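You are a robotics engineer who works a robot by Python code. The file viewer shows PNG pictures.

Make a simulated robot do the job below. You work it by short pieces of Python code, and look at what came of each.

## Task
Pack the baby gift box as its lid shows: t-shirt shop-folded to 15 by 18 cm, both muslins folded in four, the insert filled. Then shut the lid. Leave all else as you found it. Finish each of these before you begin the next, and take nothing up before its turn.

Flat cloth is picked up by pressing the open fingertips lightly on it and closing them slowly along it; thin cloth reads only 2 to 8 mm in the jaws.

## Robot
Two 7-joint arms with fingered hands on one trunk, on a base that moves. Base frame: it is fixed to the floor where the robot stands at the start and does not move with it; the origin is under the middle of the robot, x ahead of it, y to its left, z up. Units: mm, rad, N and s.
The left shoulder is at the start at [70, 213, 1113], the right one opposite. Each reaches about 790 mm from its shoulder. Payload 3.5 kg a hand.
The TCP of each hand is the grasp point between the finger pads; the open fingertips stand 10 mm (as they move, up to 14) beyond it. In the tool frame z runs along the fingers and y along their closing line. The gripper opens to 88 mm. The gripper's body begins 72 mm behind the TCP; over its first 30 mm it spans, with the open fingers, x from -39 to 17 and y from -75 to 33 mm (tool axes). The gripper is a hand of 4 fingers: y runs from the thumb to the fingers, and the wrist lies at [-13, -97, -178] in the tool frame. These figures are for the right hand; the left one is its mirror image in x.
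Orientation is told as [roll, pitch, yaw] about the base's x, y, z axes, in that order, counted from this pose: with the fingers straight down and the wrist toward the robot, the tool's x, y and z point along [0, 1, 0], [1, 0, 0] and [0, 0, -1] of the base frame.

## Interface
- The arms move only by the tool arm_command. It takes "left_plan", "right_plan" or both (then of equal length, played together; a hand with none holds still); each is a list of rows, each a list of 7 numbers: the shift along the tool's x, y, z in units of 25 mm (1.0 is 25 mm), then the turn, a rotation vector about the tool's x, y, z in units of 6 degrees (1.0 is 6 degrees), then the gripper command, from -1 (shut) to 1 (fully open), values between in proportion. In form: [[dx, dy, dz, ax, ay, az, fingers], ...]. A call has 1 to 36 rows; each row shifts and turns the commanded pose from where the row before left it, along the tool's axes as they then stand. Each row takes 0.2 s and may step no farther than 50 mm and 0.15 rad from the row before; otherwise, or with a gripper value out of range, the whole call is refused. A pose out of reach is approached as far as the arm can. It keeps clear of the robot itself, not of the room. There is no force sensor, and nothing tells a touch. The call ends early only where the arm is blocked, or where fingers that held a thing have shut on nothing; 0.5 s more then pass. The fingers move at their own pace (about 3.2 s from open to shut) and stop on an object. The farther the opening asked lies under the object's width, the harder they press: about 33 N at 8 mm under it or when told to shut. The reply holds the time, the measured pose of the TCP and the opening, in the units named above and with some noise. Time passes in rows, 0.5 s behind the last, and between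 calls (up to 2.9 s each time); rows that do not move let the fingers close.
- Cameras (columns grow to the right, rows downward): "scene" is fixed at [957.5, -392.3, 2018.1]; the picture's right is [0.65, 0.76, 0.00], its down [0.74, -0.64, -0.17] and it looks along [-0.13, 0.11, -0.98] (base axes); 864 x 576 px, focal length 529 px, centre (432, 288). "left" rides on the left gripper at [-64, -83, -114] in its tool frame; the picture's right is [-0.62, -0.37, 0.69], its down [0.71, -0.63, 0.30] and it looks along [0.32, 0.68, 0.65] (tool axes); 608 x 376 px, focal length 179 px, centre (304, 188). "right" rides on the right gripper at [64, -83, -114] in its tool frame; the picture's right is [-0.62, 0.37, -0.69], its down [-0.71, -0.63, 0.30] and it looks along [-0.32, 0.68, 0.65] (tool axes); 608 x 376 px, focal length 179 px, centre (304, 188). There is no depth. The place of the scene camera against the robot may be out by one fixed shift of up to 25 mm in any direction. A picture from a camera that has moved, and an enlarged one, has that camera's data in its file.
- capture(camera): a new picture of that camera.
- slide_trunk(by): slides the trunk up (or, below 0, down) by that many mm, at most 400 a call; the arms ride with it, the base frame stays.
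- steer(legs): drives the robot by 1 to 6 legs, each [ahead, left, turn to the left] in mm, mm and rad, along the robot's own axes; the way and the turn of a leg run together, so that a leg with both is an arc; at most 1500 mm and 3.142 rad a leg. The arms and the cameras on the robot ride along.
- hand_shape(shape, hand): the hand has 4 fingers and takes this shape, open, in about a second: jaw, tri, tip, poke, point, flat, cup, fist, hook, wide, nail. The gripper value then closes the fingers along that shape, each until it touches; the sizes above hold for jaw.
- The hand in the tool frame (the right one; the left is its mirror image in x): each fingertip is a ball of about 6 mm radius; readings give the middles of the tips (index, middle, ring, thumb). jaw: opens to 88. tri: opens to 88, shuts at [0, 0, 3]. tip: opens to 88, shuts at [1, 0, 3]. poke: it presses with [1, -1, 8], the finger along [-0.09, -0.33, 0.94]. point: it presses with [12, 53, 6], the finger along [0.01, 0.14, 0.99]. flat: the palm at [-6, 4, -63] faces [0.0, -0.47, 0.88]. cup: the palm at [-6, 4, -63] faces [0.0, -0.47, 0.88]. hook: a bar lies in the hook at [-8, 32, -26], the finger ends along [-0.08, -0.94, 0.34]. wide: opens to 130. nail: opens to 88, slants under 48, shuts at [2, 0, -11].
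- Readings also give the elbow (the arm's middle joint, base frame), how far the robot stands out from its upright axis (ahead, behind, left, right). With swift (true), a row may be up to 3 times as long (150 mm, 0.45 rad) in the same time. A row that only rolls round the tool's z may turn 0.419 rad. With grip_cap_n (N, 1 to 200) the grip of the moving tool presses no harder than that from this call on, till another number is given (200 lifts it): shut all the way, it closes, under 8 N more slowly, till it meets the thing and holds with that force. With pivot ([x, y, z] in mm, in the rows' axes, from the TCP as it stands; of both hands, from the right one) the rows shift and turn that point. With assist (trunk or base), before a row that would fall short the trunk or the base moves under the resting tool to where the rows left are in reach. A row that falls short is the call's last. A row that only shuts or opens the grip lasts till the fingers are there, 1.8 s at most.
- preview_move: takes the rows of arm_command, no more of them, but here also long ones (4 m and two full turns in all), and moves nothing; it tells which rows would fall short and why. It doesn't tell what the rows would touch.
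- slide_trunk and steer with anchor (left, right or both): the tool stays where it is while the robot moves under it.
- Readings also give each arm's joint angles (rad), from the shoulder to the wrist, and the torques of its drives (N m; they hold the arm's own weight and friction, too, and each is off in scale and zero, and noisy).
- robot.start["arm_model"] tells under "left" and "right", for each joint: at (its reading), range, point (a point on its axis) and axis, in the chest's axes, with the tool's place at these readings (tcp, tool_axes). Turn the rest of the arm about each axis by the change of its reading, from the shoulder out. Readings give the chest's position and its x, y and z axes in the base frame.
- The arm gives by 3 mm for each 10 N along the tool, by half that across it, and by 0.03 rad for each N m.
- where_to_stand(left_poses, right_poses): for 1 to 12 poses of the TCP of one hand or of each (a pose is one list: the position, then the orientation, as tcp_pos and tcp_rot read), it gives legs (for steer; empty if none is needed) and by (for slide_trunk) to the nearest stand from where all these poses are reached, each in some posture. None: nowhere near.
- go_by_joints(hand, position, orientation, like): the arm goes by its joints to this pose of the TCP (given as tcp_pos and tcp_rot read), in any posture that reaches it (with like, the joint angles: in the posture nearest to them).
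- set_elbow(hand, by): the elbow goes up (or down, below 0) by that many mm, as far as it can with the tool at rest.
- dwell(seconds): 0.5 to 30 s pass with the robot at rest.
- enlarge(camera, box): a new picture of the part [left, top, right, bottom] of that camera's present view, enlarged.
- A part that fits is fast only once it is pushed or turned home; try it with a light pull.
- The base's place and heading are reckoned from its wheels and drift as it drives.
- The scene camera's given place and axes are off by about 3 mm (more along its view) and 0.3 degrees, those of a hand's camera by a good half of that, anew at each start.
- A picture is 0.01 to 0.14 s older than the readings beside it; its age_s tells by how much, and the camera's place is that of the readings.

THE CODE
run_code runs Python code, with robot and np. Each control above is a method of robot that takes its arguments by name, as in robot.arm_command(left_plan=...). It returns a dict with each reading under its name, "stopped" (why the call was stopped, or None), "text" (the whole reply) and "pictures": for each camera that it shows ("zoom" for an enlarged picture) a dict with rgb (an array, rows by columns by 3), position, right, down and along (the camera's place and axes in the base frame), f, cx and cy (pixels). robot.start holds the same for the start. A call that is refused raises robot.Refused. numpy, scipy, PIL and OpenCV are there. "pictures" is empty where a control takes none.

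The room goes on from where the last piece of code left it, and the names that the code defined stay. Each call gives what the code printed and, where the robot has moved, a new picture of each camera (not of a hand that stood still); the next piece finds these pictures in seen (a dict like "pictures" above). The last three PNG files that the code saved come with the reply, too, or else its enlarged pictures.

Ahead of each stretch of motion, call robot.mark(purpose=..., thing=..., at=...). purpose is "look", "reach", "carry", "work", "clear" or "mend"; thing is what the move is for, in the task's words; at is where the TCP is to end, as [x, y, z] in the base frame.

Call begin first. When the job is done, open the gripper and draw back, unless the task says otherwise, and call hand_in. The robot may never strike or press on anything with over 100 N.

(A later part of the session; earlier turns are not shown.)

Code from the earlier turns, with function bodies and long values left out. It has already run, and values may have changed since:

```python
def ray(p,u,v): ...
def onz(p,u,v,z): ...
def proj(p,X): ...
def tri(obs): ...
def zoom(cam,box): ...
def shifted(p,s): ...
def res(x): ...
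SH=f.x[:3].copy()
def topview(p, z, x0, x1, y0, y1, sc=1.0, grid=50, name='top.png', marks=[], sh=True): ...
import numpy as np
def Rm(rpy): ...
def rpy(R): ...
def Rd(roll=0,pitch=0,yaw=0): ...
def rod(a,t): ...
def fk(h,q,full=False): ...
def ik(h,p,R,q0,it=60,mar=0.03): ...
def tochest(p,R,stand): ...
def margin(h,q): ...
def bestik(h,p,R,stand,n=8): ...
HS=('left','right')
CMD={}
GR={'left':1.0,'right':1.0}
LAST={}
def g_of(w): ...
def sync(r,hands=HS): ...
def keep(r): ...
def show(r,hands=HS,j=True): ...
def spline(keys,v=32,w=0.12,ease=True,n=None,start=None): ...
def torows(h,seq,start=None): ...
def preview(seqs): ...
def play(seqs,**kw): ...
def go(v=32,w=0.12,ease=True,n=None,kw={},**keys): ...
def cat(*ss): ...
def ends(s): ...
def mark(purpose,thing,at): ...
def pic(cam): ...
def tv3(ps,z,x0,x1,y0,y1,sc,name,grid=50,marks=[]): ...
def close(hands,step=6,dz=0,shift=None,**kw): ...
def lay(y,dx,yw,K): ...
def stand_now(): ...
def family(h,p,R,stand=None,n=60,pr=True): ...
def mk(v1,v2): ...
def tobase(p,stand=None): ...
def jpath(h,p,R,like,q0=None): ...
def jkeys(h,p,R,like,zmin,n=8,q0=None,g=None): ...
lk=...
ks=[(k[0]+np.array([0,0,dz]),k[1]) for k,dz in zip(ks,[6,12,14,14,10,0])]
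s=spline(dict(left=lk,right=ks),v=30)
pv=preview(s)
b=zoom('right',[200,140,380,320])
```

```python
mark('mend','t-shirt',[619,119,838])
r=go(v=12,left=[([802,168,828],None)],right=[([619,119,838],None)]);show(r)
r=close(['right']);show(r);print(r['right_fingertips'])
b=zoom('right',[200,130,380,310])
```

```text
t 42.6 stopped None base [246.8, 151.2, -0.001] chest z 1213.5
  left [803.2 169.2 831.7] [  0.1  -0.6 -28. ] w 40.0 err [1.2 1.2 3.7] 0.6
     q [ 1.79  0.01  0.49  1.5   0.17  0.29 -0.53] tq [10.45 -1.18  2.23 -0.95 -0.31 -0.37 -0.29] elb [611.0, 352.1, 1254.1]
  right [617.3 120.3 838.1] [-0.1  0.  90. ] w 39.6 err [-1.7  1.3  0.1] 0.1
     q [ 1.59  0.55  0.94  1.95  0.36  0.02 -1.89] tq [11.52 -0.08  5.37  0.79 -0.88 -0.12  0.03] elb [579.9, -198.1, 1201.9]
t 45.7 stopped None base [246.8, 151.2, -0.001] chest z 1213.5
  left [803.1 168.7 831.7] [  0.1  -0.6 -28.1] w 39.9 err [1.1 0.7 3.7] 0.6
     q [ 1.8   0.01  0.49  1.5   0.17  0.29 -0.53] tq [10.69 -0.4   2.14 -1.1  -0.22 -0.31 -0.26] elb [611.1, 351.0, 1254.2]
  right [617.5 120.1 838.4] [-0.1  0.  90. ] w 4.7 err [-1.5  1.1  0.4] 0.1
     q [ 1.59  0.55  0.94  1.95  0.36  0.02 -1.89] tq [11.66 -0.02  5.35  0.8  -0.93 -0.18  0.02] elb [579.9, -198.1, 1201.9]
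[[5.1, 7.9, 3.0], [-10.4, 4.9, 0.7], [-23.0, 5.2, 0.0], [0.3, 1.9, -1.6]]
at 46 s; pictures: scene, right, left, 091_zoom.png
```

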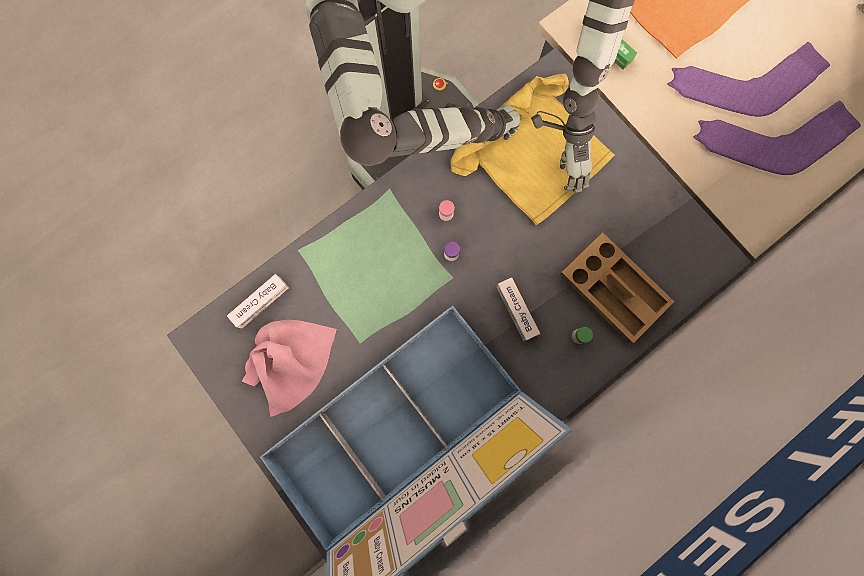

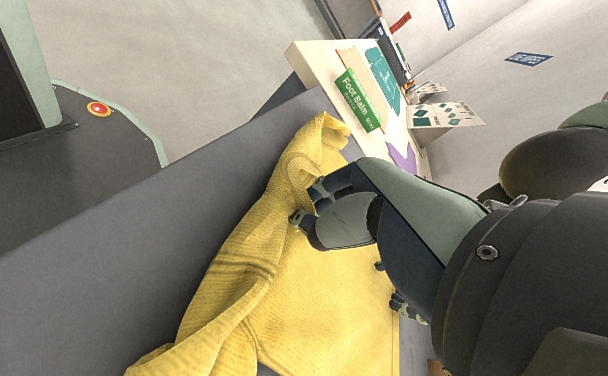

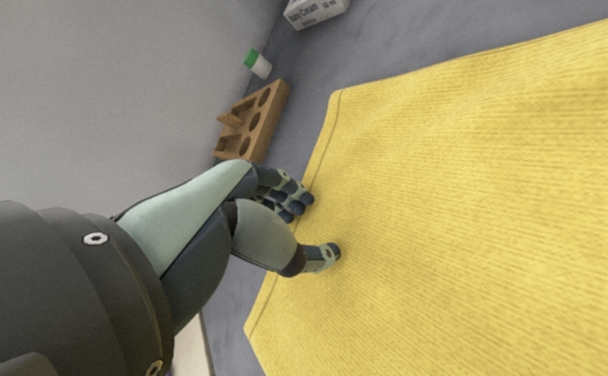

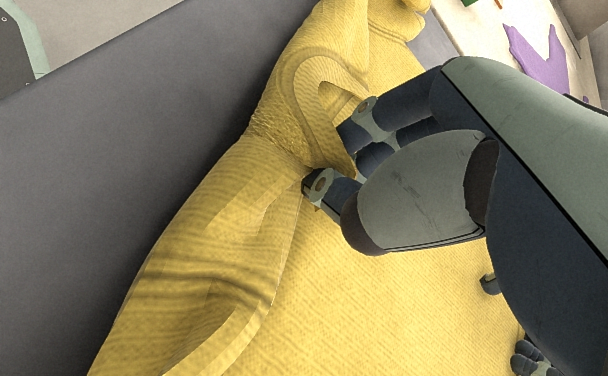

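```python
s3=spline(dict(left=[([825,168,828.5],None),([853,168,828.5],None),([876,168,828.5],None)],right=[([614,120,875],Rd(0,-10,90)),([598,120,884],Rd(0,-22,90)),([580,120,856],Rd(0,-32,90))]),v=14,w=0.08)
pv=preview(s3)
if 'every row' in pv['text']:
    mark('mend','t-shirt',[580,120,856]);r=play(s3);show(r)
    a=zoom('scene',[435,40,650,240]);topview(a,828,500,960,-100,420,2);
```

```text
preview 10 rows: every row is in reach
left fingertips at the last pose, as now bent (base frame): [[896.0, 152.0, 825.0], [902.0, 165.0, 826.0], [909.0, 177.0, 829.0], [851.0, 182.0, 826.0]]
right fingertips at the last pose, as now bent (base frame): [[574.0, 130.0, 858.0], [588.0, 125.0, 857.0], [602.0, 124.0, 858.0], [578.0, 123.0, 859.0]]
t 50.7 stopped None base [246.8, 151.2, -0.001] chest z 1213.3
  left [874.6 167.5 831.3] [ -0.1   0.  -28.2] w 42.6 err [-1.4 -0.5  2.8] 0.2
     q [ 1.67 -0.05  0.46  1.09  0.14  0.   -0.57] tq [13.97  0.54  1.36 -4.02 -0.05  0.73 -0.38] elb [613.0, 335.0, 1218.0]
  right [579.9 119.9 856.4] [ -0.2 -32.3  89.9] w 2.7 err [-0.1 -0.1  0.4] 0.4
     q [ 1.31  0.86  0.94  1.97 -0.13 -0.31 -2.24] tq [ 8.13  0.5   3.72  3.5  -0.64 -0.79  0.12] elb [513.1, -271.9, 1142.0]
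at 51 s; pictures: scene, right, left, top.png
```

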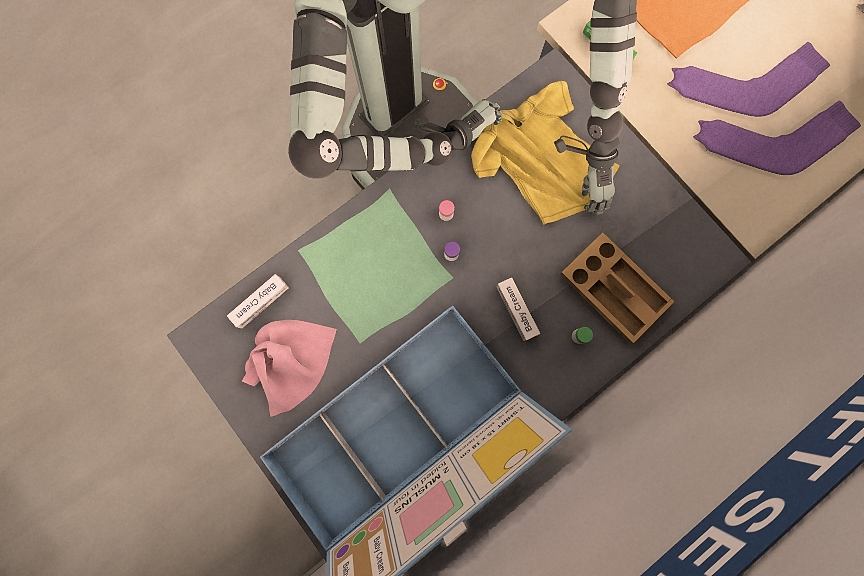

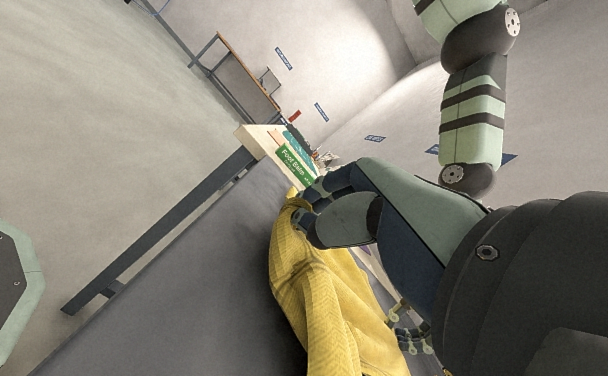

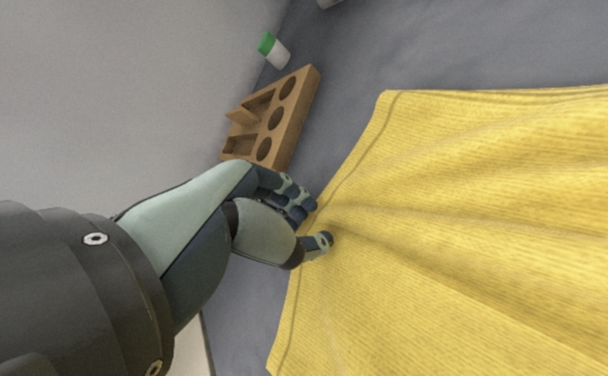

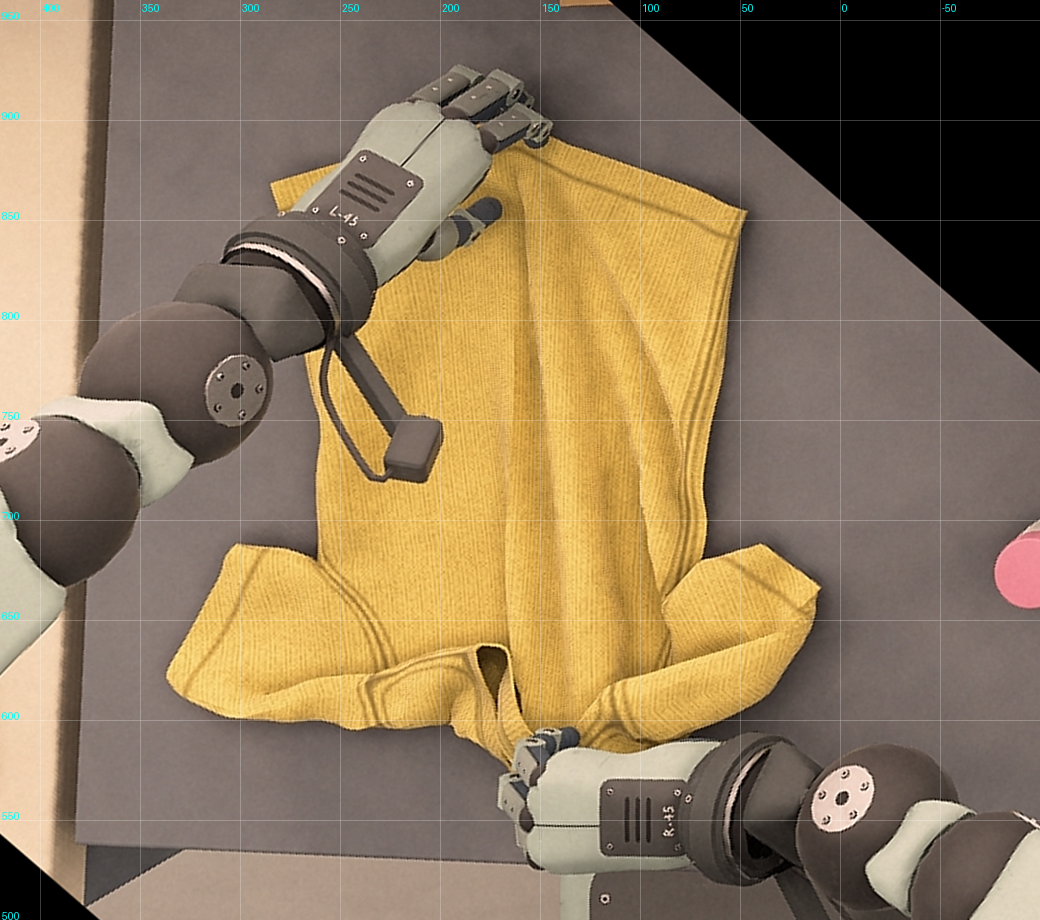

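```python
G32=g_of(32)
s0={'right':[(*CMD['right'],g_of(32))],'left':[(*CMD['left'],GR['left'])]}
s=spline(dict(left=[([874,170,850],None,G32),([868,225,875],Rd(0,0,-10)),([860,266,868],Rd(0,0,5))],right=[([585,118,900],Rd(0,-25,85),G32),([730,85,910],Rd(0,-8,40)),([845,62,868],Rd(0,0,-5))]),v=34,start=ends(s0))
pv=preview(cat(s0,s))
if 'every row' in pv['text']:
    mark('mend','t-shirt',[845,62,868]);r=play(cat(s0,s));show(r)
    a=zoom('scene',[435,40,650,240]);topview(a,828,500,960,-100,420,2);
```

```text
preview 18 rows: every row is in reach
left fingertips at the last pose, as now bent (base frame): [[876.0, 264.0, 866.0], [875.0, 278.0, 866.0], [869.0, 291.0, 869.0], [843.0, 266.0, 867.0]]
right fingertips at the last pose, as now bent (base frame): [[853.0, 68.0, 864.0], [847.0, 57.0, 866.0], [844.0, 40.0, 869.0], [847.0, 67.0, 870.0]]
t 57.5 stopped None base [246.8, 151.2, -0.001] chest z 1212.2
  left [859.  267.9 868.9] [0.  0.  4.8] w 33.7 err [-1.   1.9  0.9] 0.2
     q [ 1.85  0.11  0.56  1.42  0.55  0.25 -0.11] tq [15.34 -0.42  2.86 -3.01 -0.19  0.43 -0.28] elb [608.0, 379.2, 1271.0]
  right [844.3  63.  868.6] [ 0.1  0.1 -5.3] w 33.1 err [-0.7  1.   0.6] 0.3
     q [ 1.54  0.3   1.23  1.38  0.94  0.56 -0.47] tq [14.67  0.11  5.57 -0.19 -0.36  0.43  0.04] elb [605.0, -126.1, 1193.0]
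at 58 s; pictures: scene, right, left, top.png
```

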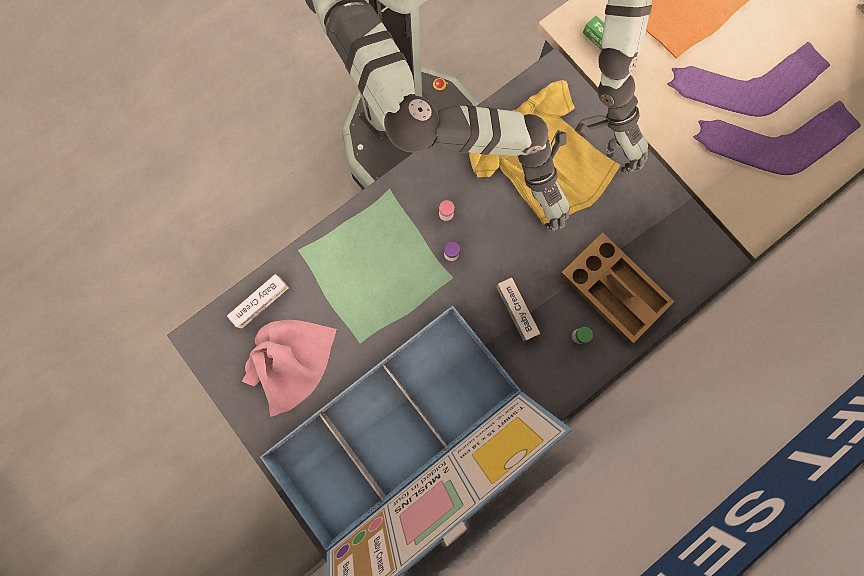

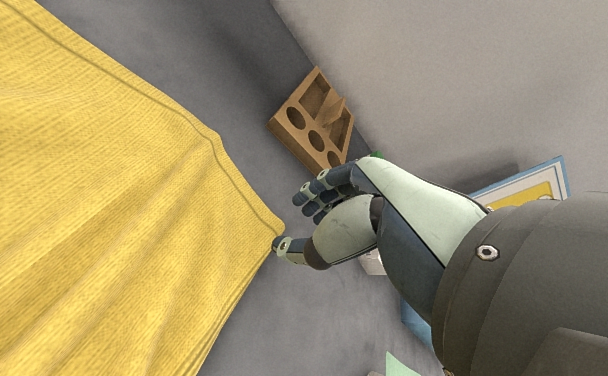

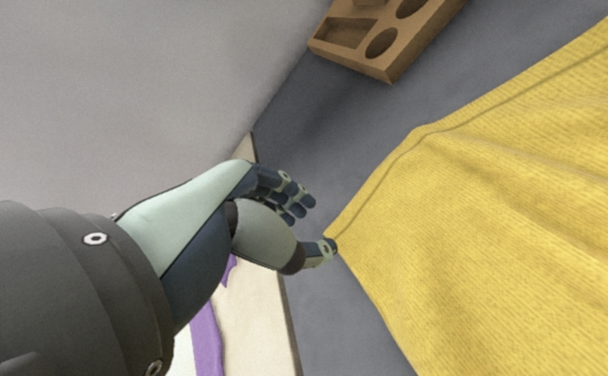

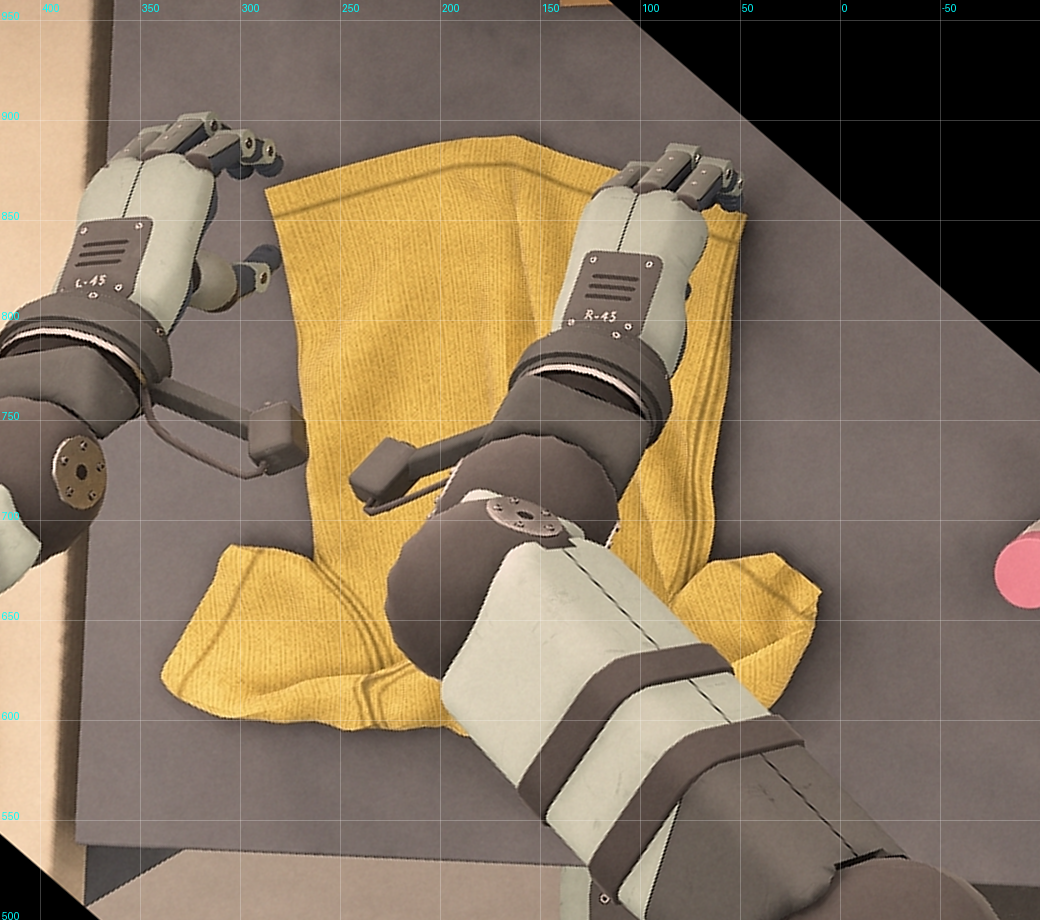

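```python
def touch(tg,want=2.2,zmin=820,v=12):
    r=go(v=v,**{h:[(p,R)] for h,(p,R) in tg.items()})
    for k in range(3):
        e={h:r[h+'_tcp_pos'][2]-CMD[h][0][2] for h in tg};print('press',{h:round(x,1) for h,x in e.items()})
        need={h:[(CMD[h][0]-np.array([0,0,min(3.0,want+1.0-max(x-0.3,0))]),None)] for h,x in e.items() if x<want and CMD[h][0][2]>zmin}
        if not need:break
        r=go(v=v,**need)
    return r
mark('mend','t-shirt',[861,270,828])
r=touch(dict(left=([862,269.5,827.5],None),right=([850,62,828],None)));show(r)
r=close(HS);show(r)
a=zoom('left',[230,140,400,300]);b=zoom('right',[210,140,380,300])
```

```text
press {'left': np.float64(3.6), 'right': np.float64(2.2)}
t 59.0 stopped None base [246.8, 151.2, -0.001] chest z 1212.2
  left [861.2 271.2 831.1] [ 0.  -0.1  4.8] w 33.4 err [-0.8  1.7  3.6] 0.2
     q [ 1.75  0.09  0.53  1.33  0.49  0.27 -0.13] tq [11.95 -0.81  1.83 -2.02  0.02  0.06 -0.37] elb [613.0, 373.1, 1238.9]
  right [848.4  63.2 830.2] [ 0.   0.  -5.2] w 33.4 err [-1.6  1.2  2.2] 0.2
     q [ 1.47  0.27  1.17  1.28  0.82  0.55 -0.53] tq [13.2  -0.12  4.43 -0.56 -0.2   0.11 -0.06] elb [605.1, -115.1, 1172.0]
t 61.6 stopped None base [246.8, 151.2, -0.001] chest z 1212.1
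  left [861.3 272.  829.8] [ 0.  -0.1  4.8] w 5.3 err [-0.7  2.5  2.3] 0.2
     q [ 1.74  0.09  0.52  1.33  0.49  0.27 -0.13] tq [13.05 -0.8   2.63 -2.33 -0.28  0.11 -0.29] elb [612.9, 374.0, 1237.8]
  right [849.1  63.3 829.3] [ 0.   0.  -5.2] w 4.7 err [-0.9  1.3  1.3] 0.2
     q [ 1.47  0.27  1.17  1.28  0.82  0.55 -0.53] tq [14.34 -0.23  4.84 -0.57 -0.33  0.21  0.02] elb [605.1, -114.9, 1171.1]
at 62 s; pictures: scene, right, left, 103_zoom.png, 104_zoom.png
```

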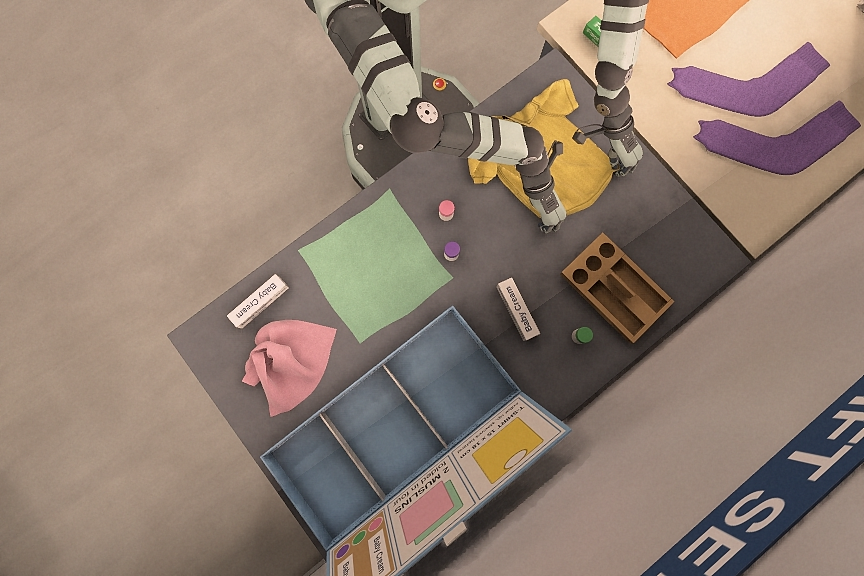

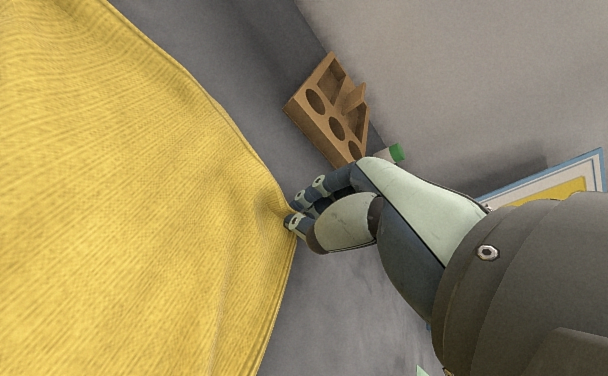

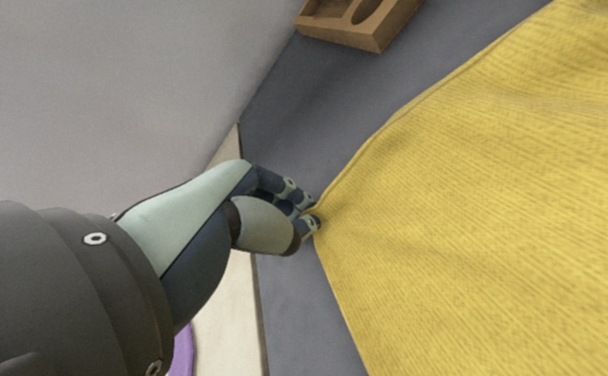

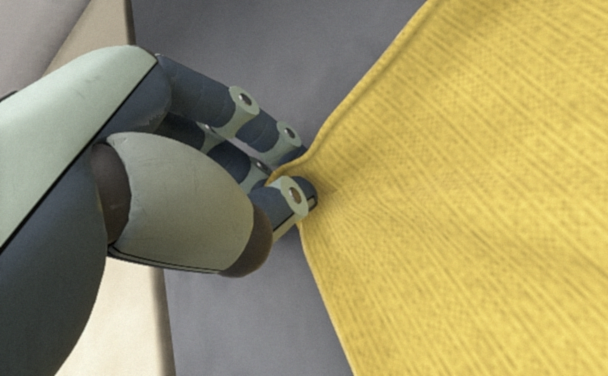

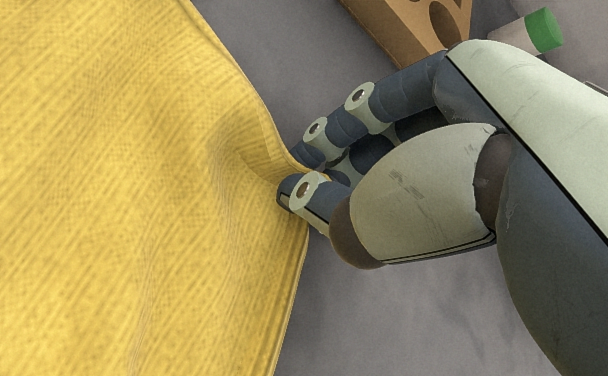

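```python
def two(K,yc=160,hw=117):
    return dict(left=[([x,yc+hw,z],Rd(0,p,-yw)) for x,z,p,yw in K],right=[([x,yc-hw,z],Rd(0,p,yw)) for x,z,p,yw in K])
for xe,pe,yw in [(570,25,10),(590,25,10),(610,25,10),(570,35,5),(600,35,5)]:
    s=spline(two([(835,910,8,0),(740,1080,18,yw/2),(xe,1195,pe,yw)]),v=28)
    r_=robot.preview_move(**{h+'_plan':torows(h,x) for h,x in s.items()});print(xe,pe,yw,len(s['left']),r_['text'].split('\n')[0])
```

```text
570 25 10 19 every row is in reach
590 25 10 19 every row is in reach
610 25 10 18 every row is in reach
570 35 5 19 every row is in reach
600 35 5 19 every row is in reach
at 62 s; pictures: scene
```

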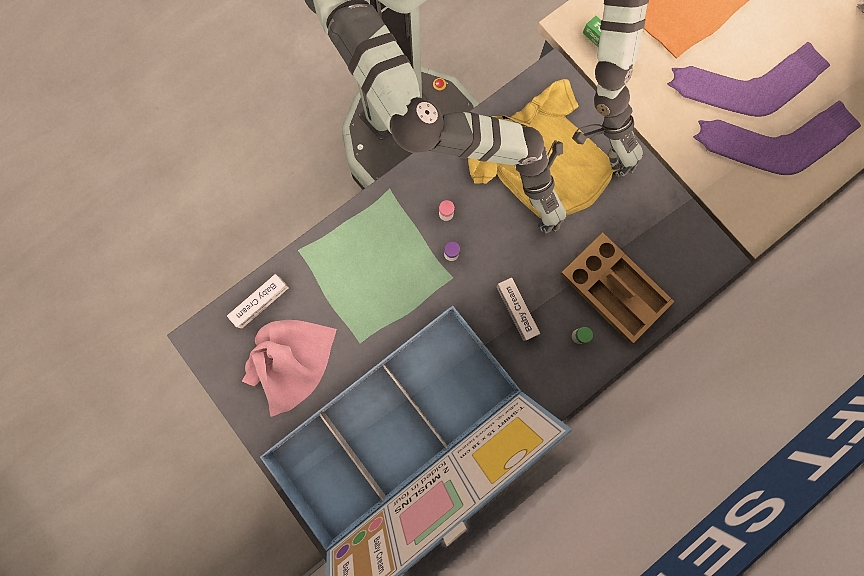

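```python
for xe,pe,yw in [(520,45,5),(520,35,10),(535,40,5),(545,35,10),(510,50,0)]:
    s=spline(two([(835,910,8,0),(720,1080,22,yw/2),(xe+15,1195,pe,yw)]),v=28)
    s2=spline(two([(xe,1100,pe,yw),(650,1010,28,yw),(800,910,10,0),(900,845,0,0)]),v=40,start=ends(s))
    S=cat(s,s2);N=len(S['left']);idx=sorted(set(np.linspace(0,N-1,min(N,36)).round().astype(int)))
    r_=robot.preview_move(**{h+'_plan':torows(h,[x[i] for i in idx]) for h,x in S.items()});print(xe,pe,yw,len(s['left']),N,r_['text'].split('\n')[0])
```

```text
520 45 5 20 36 every row is in reach
520 35 10 20 36 every row is in reach
535 40 5 20 36 every row is in reach
545 35 10 19 34 every row is in reach
510 50 0 21 37 every row is in reach
at 62 s; pictures: scene
```

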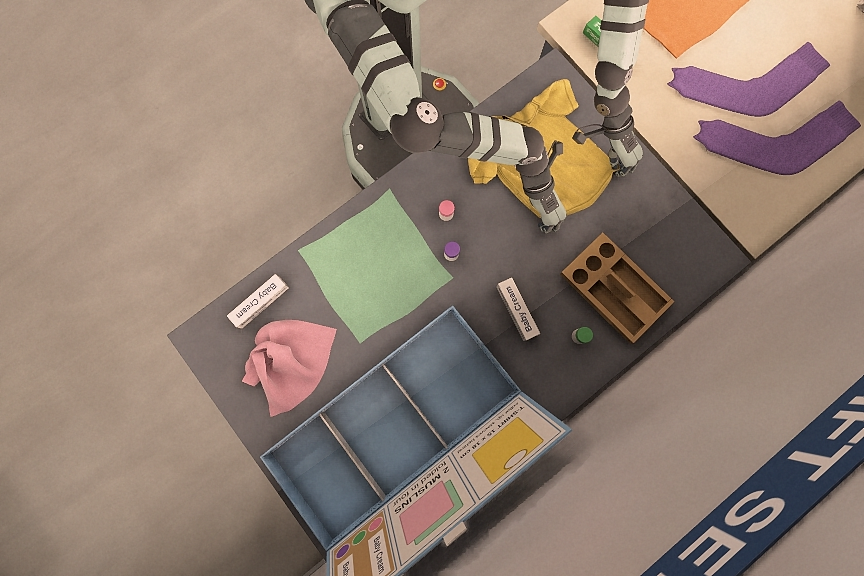

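```python
s=spline(two([(835,910,8,0),(720,1085,22,2),(535,1195,38,5)]),v=28)
mark('mend','t-shirt',[535,277,1195]);r=play(s);show(r)
```

```text
t 67.3 stopped None base [246.8, 151.2, -0.001] chest z 1212.4
  left [ 533.   278.2 1195.1] [-0.1 37.9 -5.2] w 2.0 err [-2.   1.2  0.1] 0.2
     q [ 2.82  0.54  1.09  2.17  1.15 -1.   -0.08] tq [ 5.72 -1.62  2.66 -4.4   0.11  0.05 -0.38] elb [415.0, 492.1, 1462.0]
  right [ 534.    44.1 1195.9] [ 0.1 38.   4.9] w 0.0 err [-1.   1.1  0.9] 0.2
     q [ 2.71  0.5   1.23  2.12  1.24 -0.98 -0.04] tq [ 6.63 -0.21  2.98 -4.35  0.15  0.01 -0.05] elb [439.0, -181.1, 1456.0]
at 68 s; pictures: scene, right, left
```

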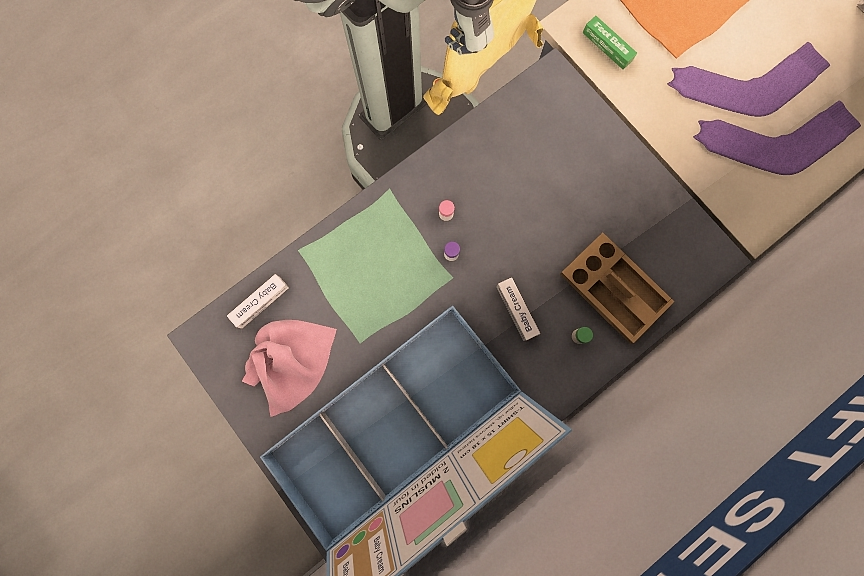

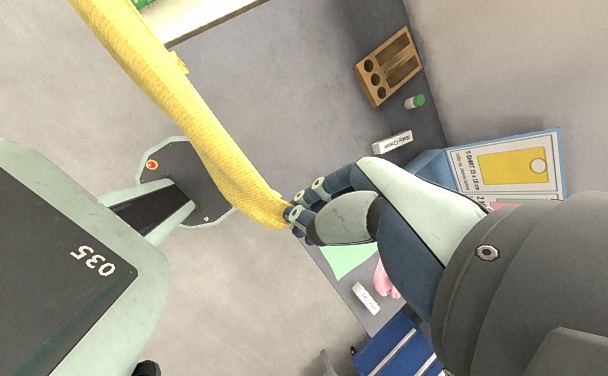

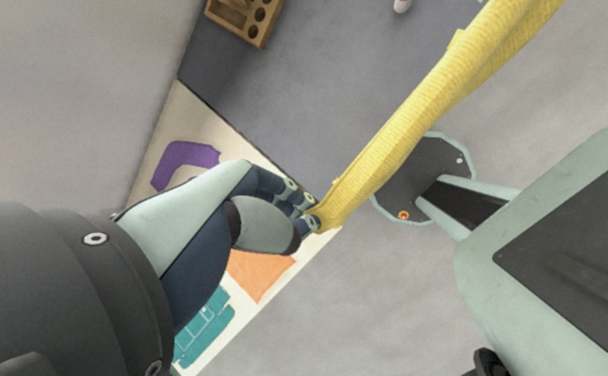

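```python
a=zoom('scene',[405,0,567,125]);b=zoom('right',[60,0,300,240])
```

```text
at 72 s; pictures: 120_zoom.png, 121_zoom.png
```

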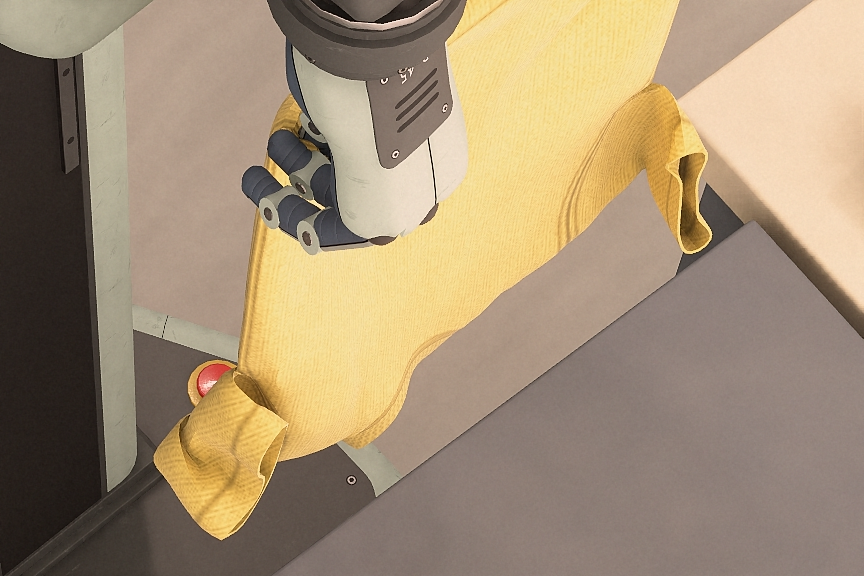

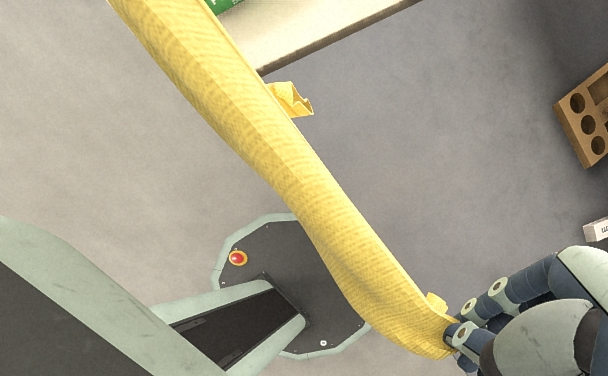

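```python
A=shifted(a,SH);c=zoom('left',[310,10,490,210])
print('Lcuff',tri([(A,697,252),(b,313,113)]),tri([(A,705,150),(b,293,84)]))
print('Rcuff',tri([(A,222,539),(b,440,297)]),tri([(A,286,425),(b,430,295)]))
for n,uv,z in [('Lpit',(657,84),985),('Rpit',(236,368),985),('Lsh',(563,248),875),('neck',(410,385),850)]: print(n,onz(A,*uv,z).round())
```

```text
Lcuff (array([572.3, 276.2, 940.8]), array([0.9, 0.9])) (array([ 565.5,  267.3, 1019.7]), array([0.8, 0.8]))
Rcuff (array([548. ,   5.4, 951.6]), array([10.8, 10.8])) (array([ 543. ,   35.8, 1014.9]), array([2.5, 2.5]))
Lpit [512. 295. 985.]
Rpit [492.  48. 985.]
Lsh [502. 267. 875.]
neck [498. 167. 850.]
at 73 s; pictures: 122_zoom.png
```

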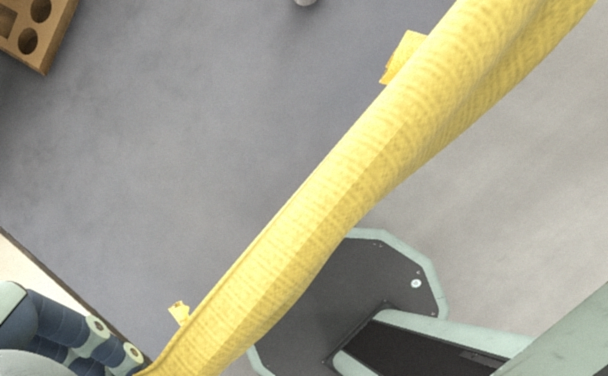

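```python
def two2(K,hw=116):
    o=dict(left=[],right=[])
    for x,yc,zl,zr,p,yw in K:
        w=np.sqrt(hw**2-((zl-zr)/2)**2)
        o['left'].append(([x,yc+w,zl],Rd(0,p,-yw)));o['right'].append(([x,yc-w,zr],Rd(0,p,yw)))
    return o
s=spline(two2([(560,215,1175,1215,38,5)]),v=16)
s2=spline(two2([(568,212,1145,1195,38,5),(590,150,1100,1155,38,5)]),v=14,start=ends(s))
pv=preview(cat(s,s2))
if 'every row' in pv['text']:
    mark('mend','t-shirt',[590,262,1100]);r=play(cat(s,s2));show(r)
    a=zoom('scene',[420,10,600,150])
```

```text
preview 16 rows: every row is in reach
left fingertips at the last pose, as now bent (base frame): [[593.0, 259.0, 1091.0], [592.0, 273.0, 1094.0], [592.0, 287.0, 1099.0], [590.0, 264.0, 1101.0]]
right fingertips at the last pose, as now bent (base frame): [[595.0, 45.0, 1144.0], [587.0, 31.0, 1159.0], [590.0, 16.0, 1155.0], [591.0, 45.0, 1154.0]]
t 77.0 stopped None base [246.8, 151.2, -0.001] chest z 1212.6
  left [ 588.1  263.6 1100.3] [-0.2 37.9 -5.2] w 0.0 err [-1.9  0.9  0.3] 0.2
     q [ 2.55  0.44  0.97  2.13  1.   -0.68 -0.04] tq [ 8.53 -0.78  3.54 -3.27  0.03  0.07 -0.34] elb [487.2, 468.0, 1433.0]
  right [ 589.2   39.1 1155.8] [-0.1 38.   4.8] w 0.0 err [-0.8  1.8  0.8] 0.1
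     q [ 2.6   0.44  1.07  2.02  1.17 -0.84 -0.15] tq [ 8.58 -0.3   3.7  -4.17  0.15 -0.07 -0.01] elb [471.0, -165.2, 1444.1]
at 78 s; pictures: scene, right, left, 125_zoom.png
```

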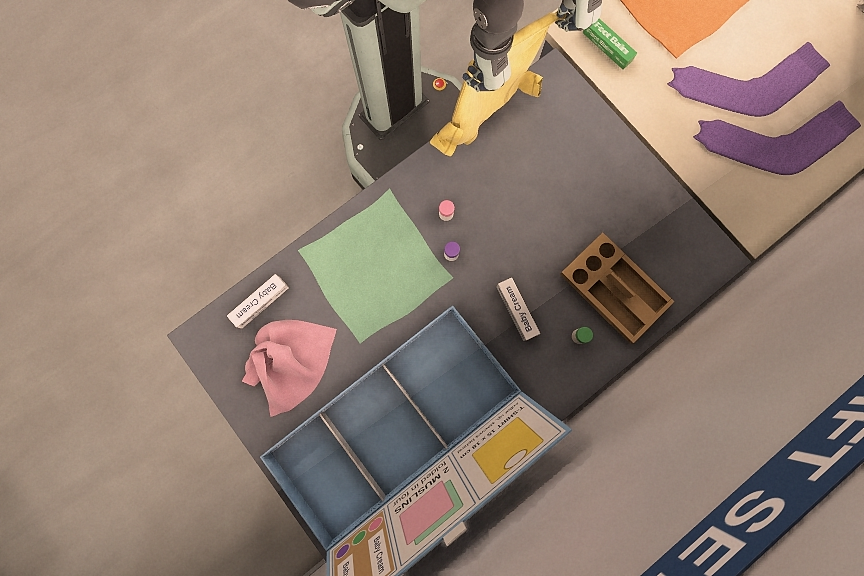

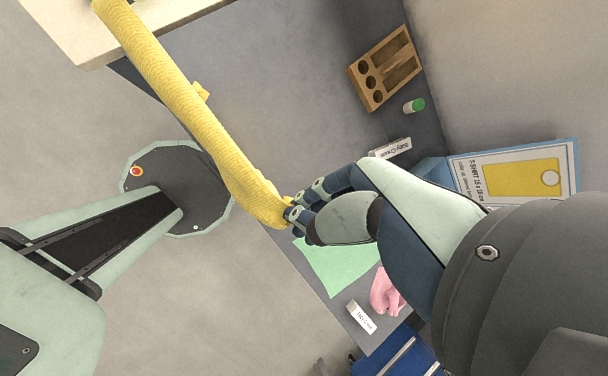

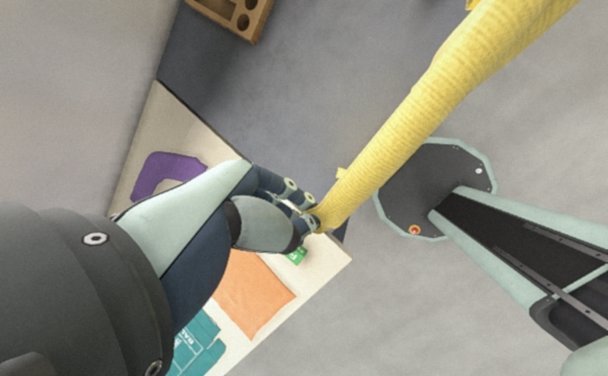

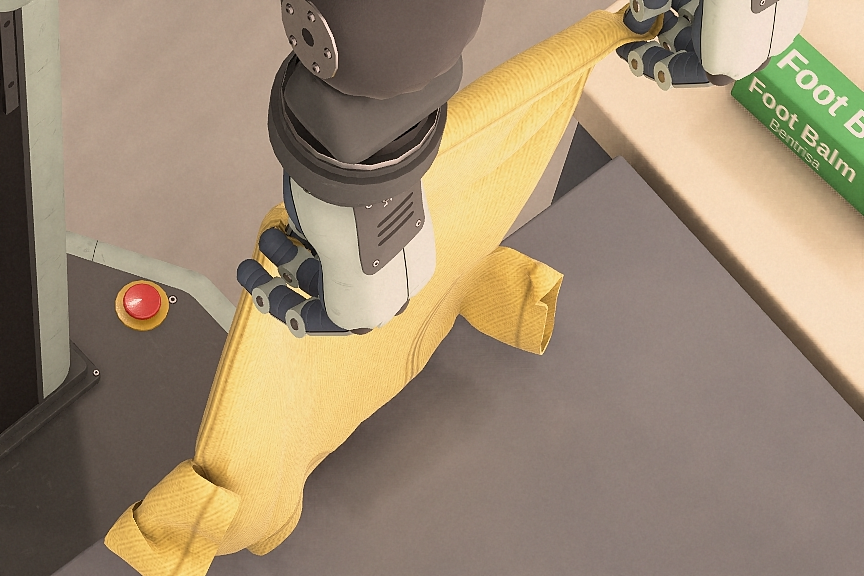

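```python
a=zoom('scene',[415,45,565,170]);b=zoom('right',[160,60,260,130]);c=zoom('left',[310,0,500,210])
```

```text
at 79 s; pictures: 127_zoom.png, 128_zoom.png, 129_zoom.png
```

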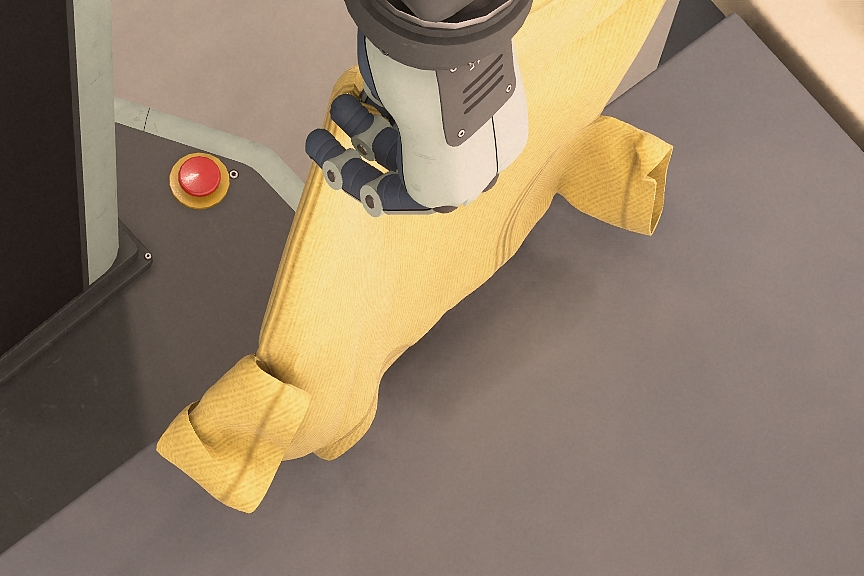

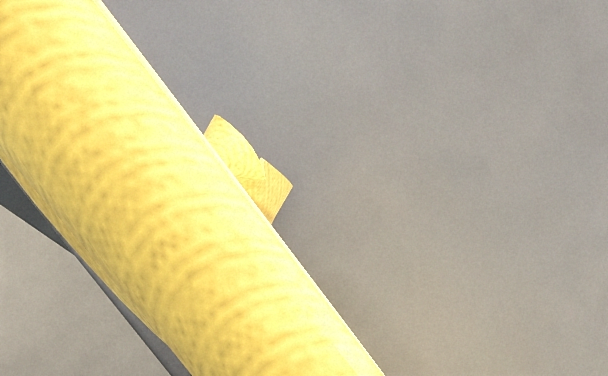

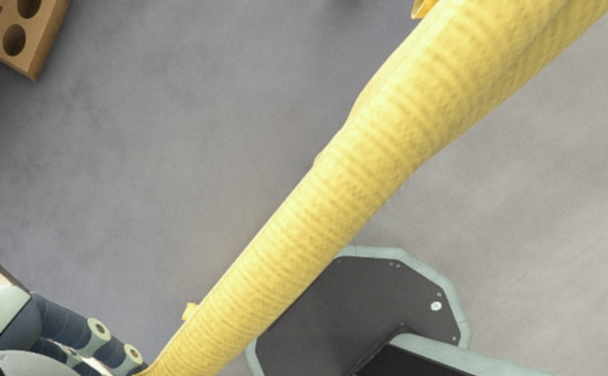

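```python
A=shifted(a,SH)
print('Lcuff',tri([(A,652,235),(b,293,186)]),tri([(A,672,146),(b,215,114)]))
print('Rcuff',tri([(A,309,391),(c,412,17)]),tri([(A,251,512),(c,412,17)]))
for n,uv,z in [('Lpit',(601,117),895),('Lsh',(500,268),825),('Rpit',(255,357),945),('Rsh',(320,455),840),('Rcuff',(251,512),905),('Rmid',(157,447),900)]: print(n,onz(A,*uv,z).round())
```

```text
Lcuff (array([615.5, 244.1, 861.4]), array([2.2, 2.2])) (array([605.8, 250. , 925.1]), array([2.9, 2.9]))
Rcuff (array([602.8,   9.8, 972.8]), array([1.7, 1.7])) (array([609. , -31.1, 913.4]), array([0.7, 0.7]))
Lpit [560. 248. 895.]
Lsh [565. 188. 825.]
Rpit [562.  12. 945.]
Rsh [587.  40. 840.]
Rcuff [607. -28. 905.]
Rmid [550. -39. 900.]
at 79 s; pictures: none, as the robot has not moved
```

```python
s=spline(two2([(598,146,1075,1135,38,5),(622,122,1040,1100,36,5)]),v=12)
pv=preview(s)
if 'every row' in pv['text']:
    mark('mend','t-shirt',[622,234,1040]);r=play(s);show(r)
    a=zoom('scene',[415,45,580,185])
```

```text
preview 8 rows: every row is in reach
left fingertips at the last pose, as now bent (base frame): [[626.0, 229.0, 1031.0], [624.0, 247.0, 1035.0], [622.0, 258.0, 1040.0], [623.0, 235.0, 1040.0]]
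right fingertips at the last pose, as now bent (base frame): [[627.0, 18.0, 1089.0], [619.0, 3.0, 1103.0], [621.0, -12.0, 1100.0], [623.0, 17.0, 1099.0]]
t 80.7 stopped None base [246.8, 151.2, -0.001] chest z 1213.9
  left [ 619.7  234.6 1040. ] [ 0.1 35.9 -5. ] w 0.0 err [-2.3  0.5  0. ] 0.1
     q [ 2.35  0.32  0.95  2.05  0.95 -0.49 -0.01] tq [ 9.99 -0.58  3.78 -3.05  0.02  0.13 -0.29] elb [534.0, 434.2, 1405.0]
  right [ 621.2   11.1 1100.2] [-0.2 36.   4.7] w 0.0 err [-0.8  1.2  0.2] 0.2
     q [ 2.48  0.49  0.98  2.03  1.13 -0.63 -0.21] tq [10.48 -1.06  4.39 -3.17  0.09  0.02  0.03] elb [496.0, -182.1, 1417.0]
at 81 s; pictures: scene, right, left, 132_zoom.png
```

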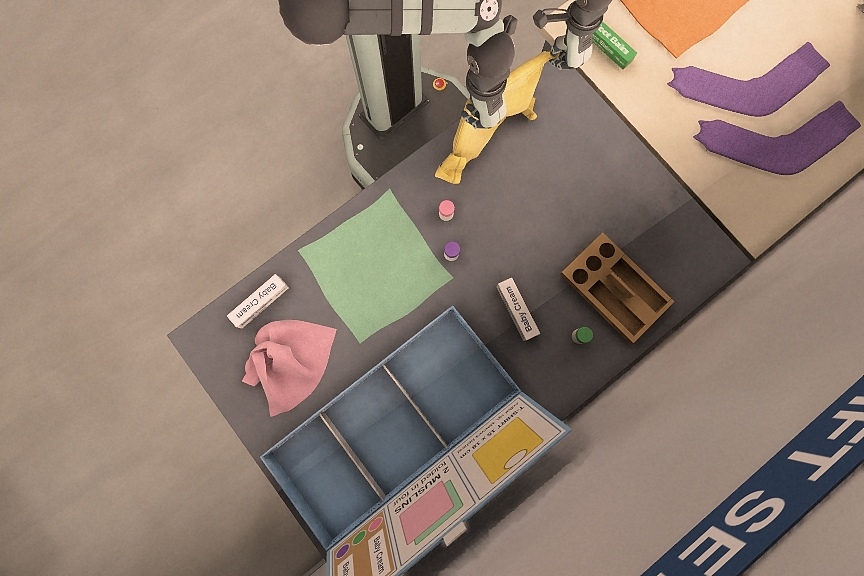

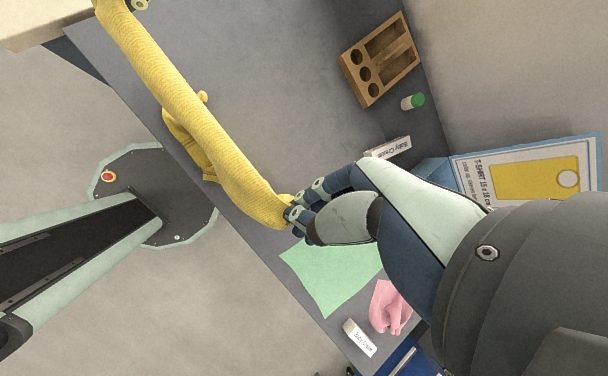

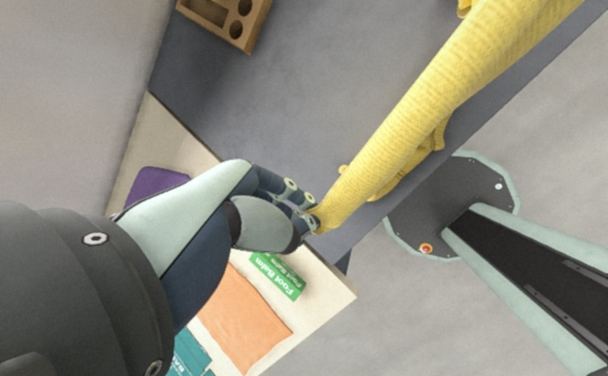

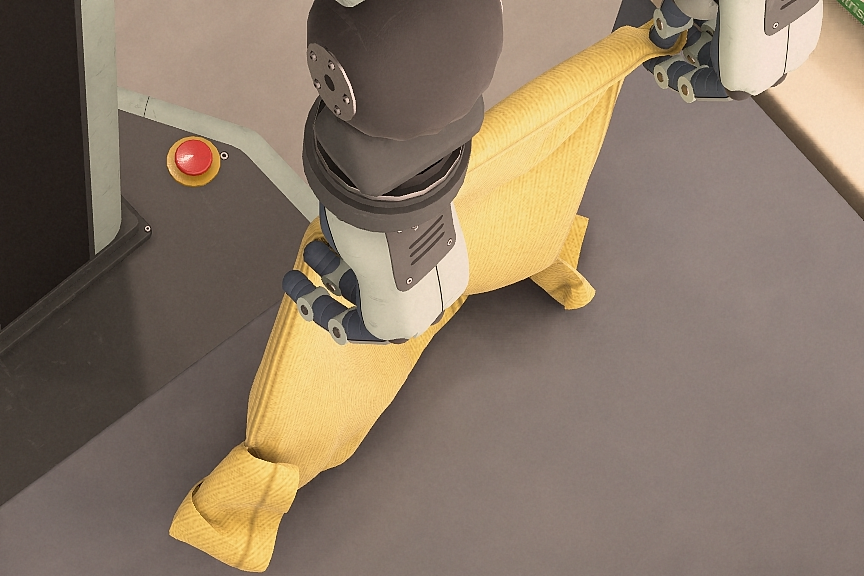

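```python
s=spline(two2([(680,135,1035,1070,32,4),(760,170,1010,1015,24,2)]),v=16)
pv=preview(s)
if 'every row' in pv['text']:
    mark('mend','t-shirt',[760,286,1010]);r=play(s);show(r)
    a=zoom('scene',[415,45,620,220])
```

```text
preview 13 rows: every row is in reach
left fingertips at the last pose, as now bent (base frame): [[766.0, 281.0, 1003.0], [762.0, 299.0, 1006.0], [759.0, 310.0, 1010.0], [761.0, 287.0, 1010.0]]
right fingertips at the last pose, as now bent (base frame): [[768.0, 61.0, 1006.0], [756.0, 47.0, 1018.0], [758.0, 32.0, 1015.0], [761.0, 61.0, 1014.0]]
t 84.6 stopped None base [246.8, 151.2, -0.001] chest z 1213.8
  left [ 758.6  287.6 1010.3] [-0.1 24.  -2.2] w 0.0 err [-1.4  1.6  0.3] 0.2
     q [ 2.24  0.32  0.73  1.68  0.84 -0.34 -0.29] tq [12.66 -0.53  3.73 -3.3  -0.12  0.25 -0.3 ] elb [557.2, 436.1, 1374.1]
  right [ 759.4   55.5 1015.5] [-0.1 24.4  1.9] w 0.0 err [-0.6  1.5  0.5] 0.4
     q [ 2.17  0.23  0.86  1.59  0.94 -0.36 -0.27] tq [14.05  1.63  4.2  -2.81 -0.03  0.24  0.06] elb [567.1, -110.0, 1364.1]
at 85 s; pictures: scene, right, left, 136_zoom.png
```

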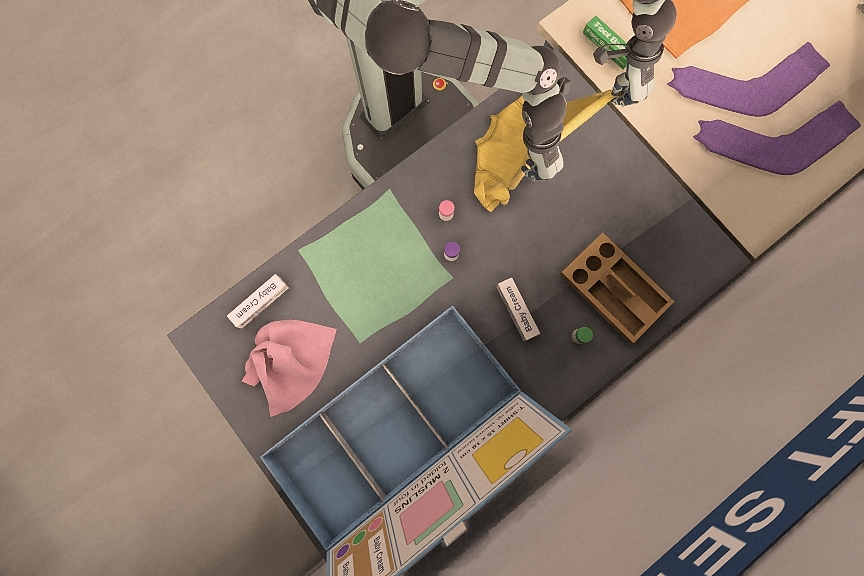

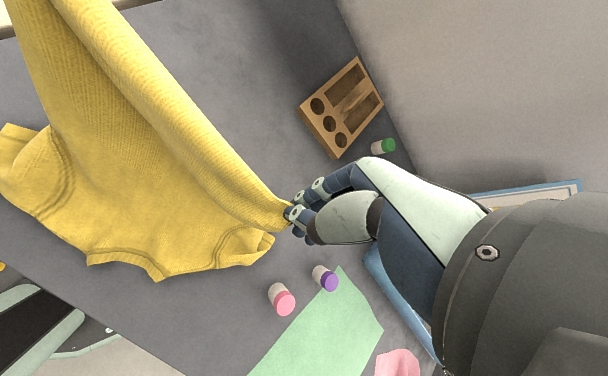

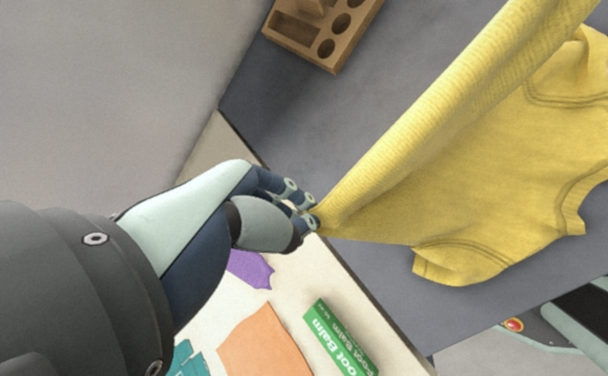

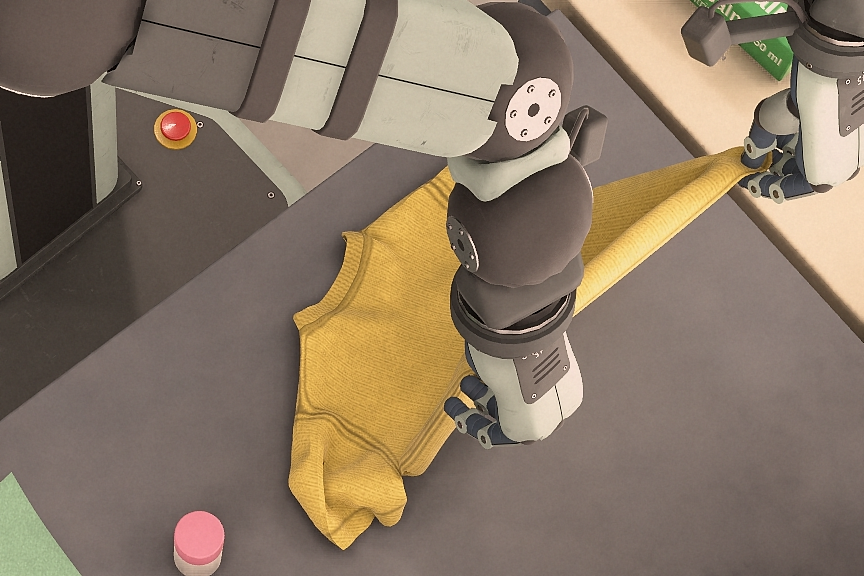

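```python
tv3([(seen['left'],False),(seen['right'],False)],827,500,800,-100,420,2,'cmp.png')
```

```text
at 85 s; pictures: cmp.png
```

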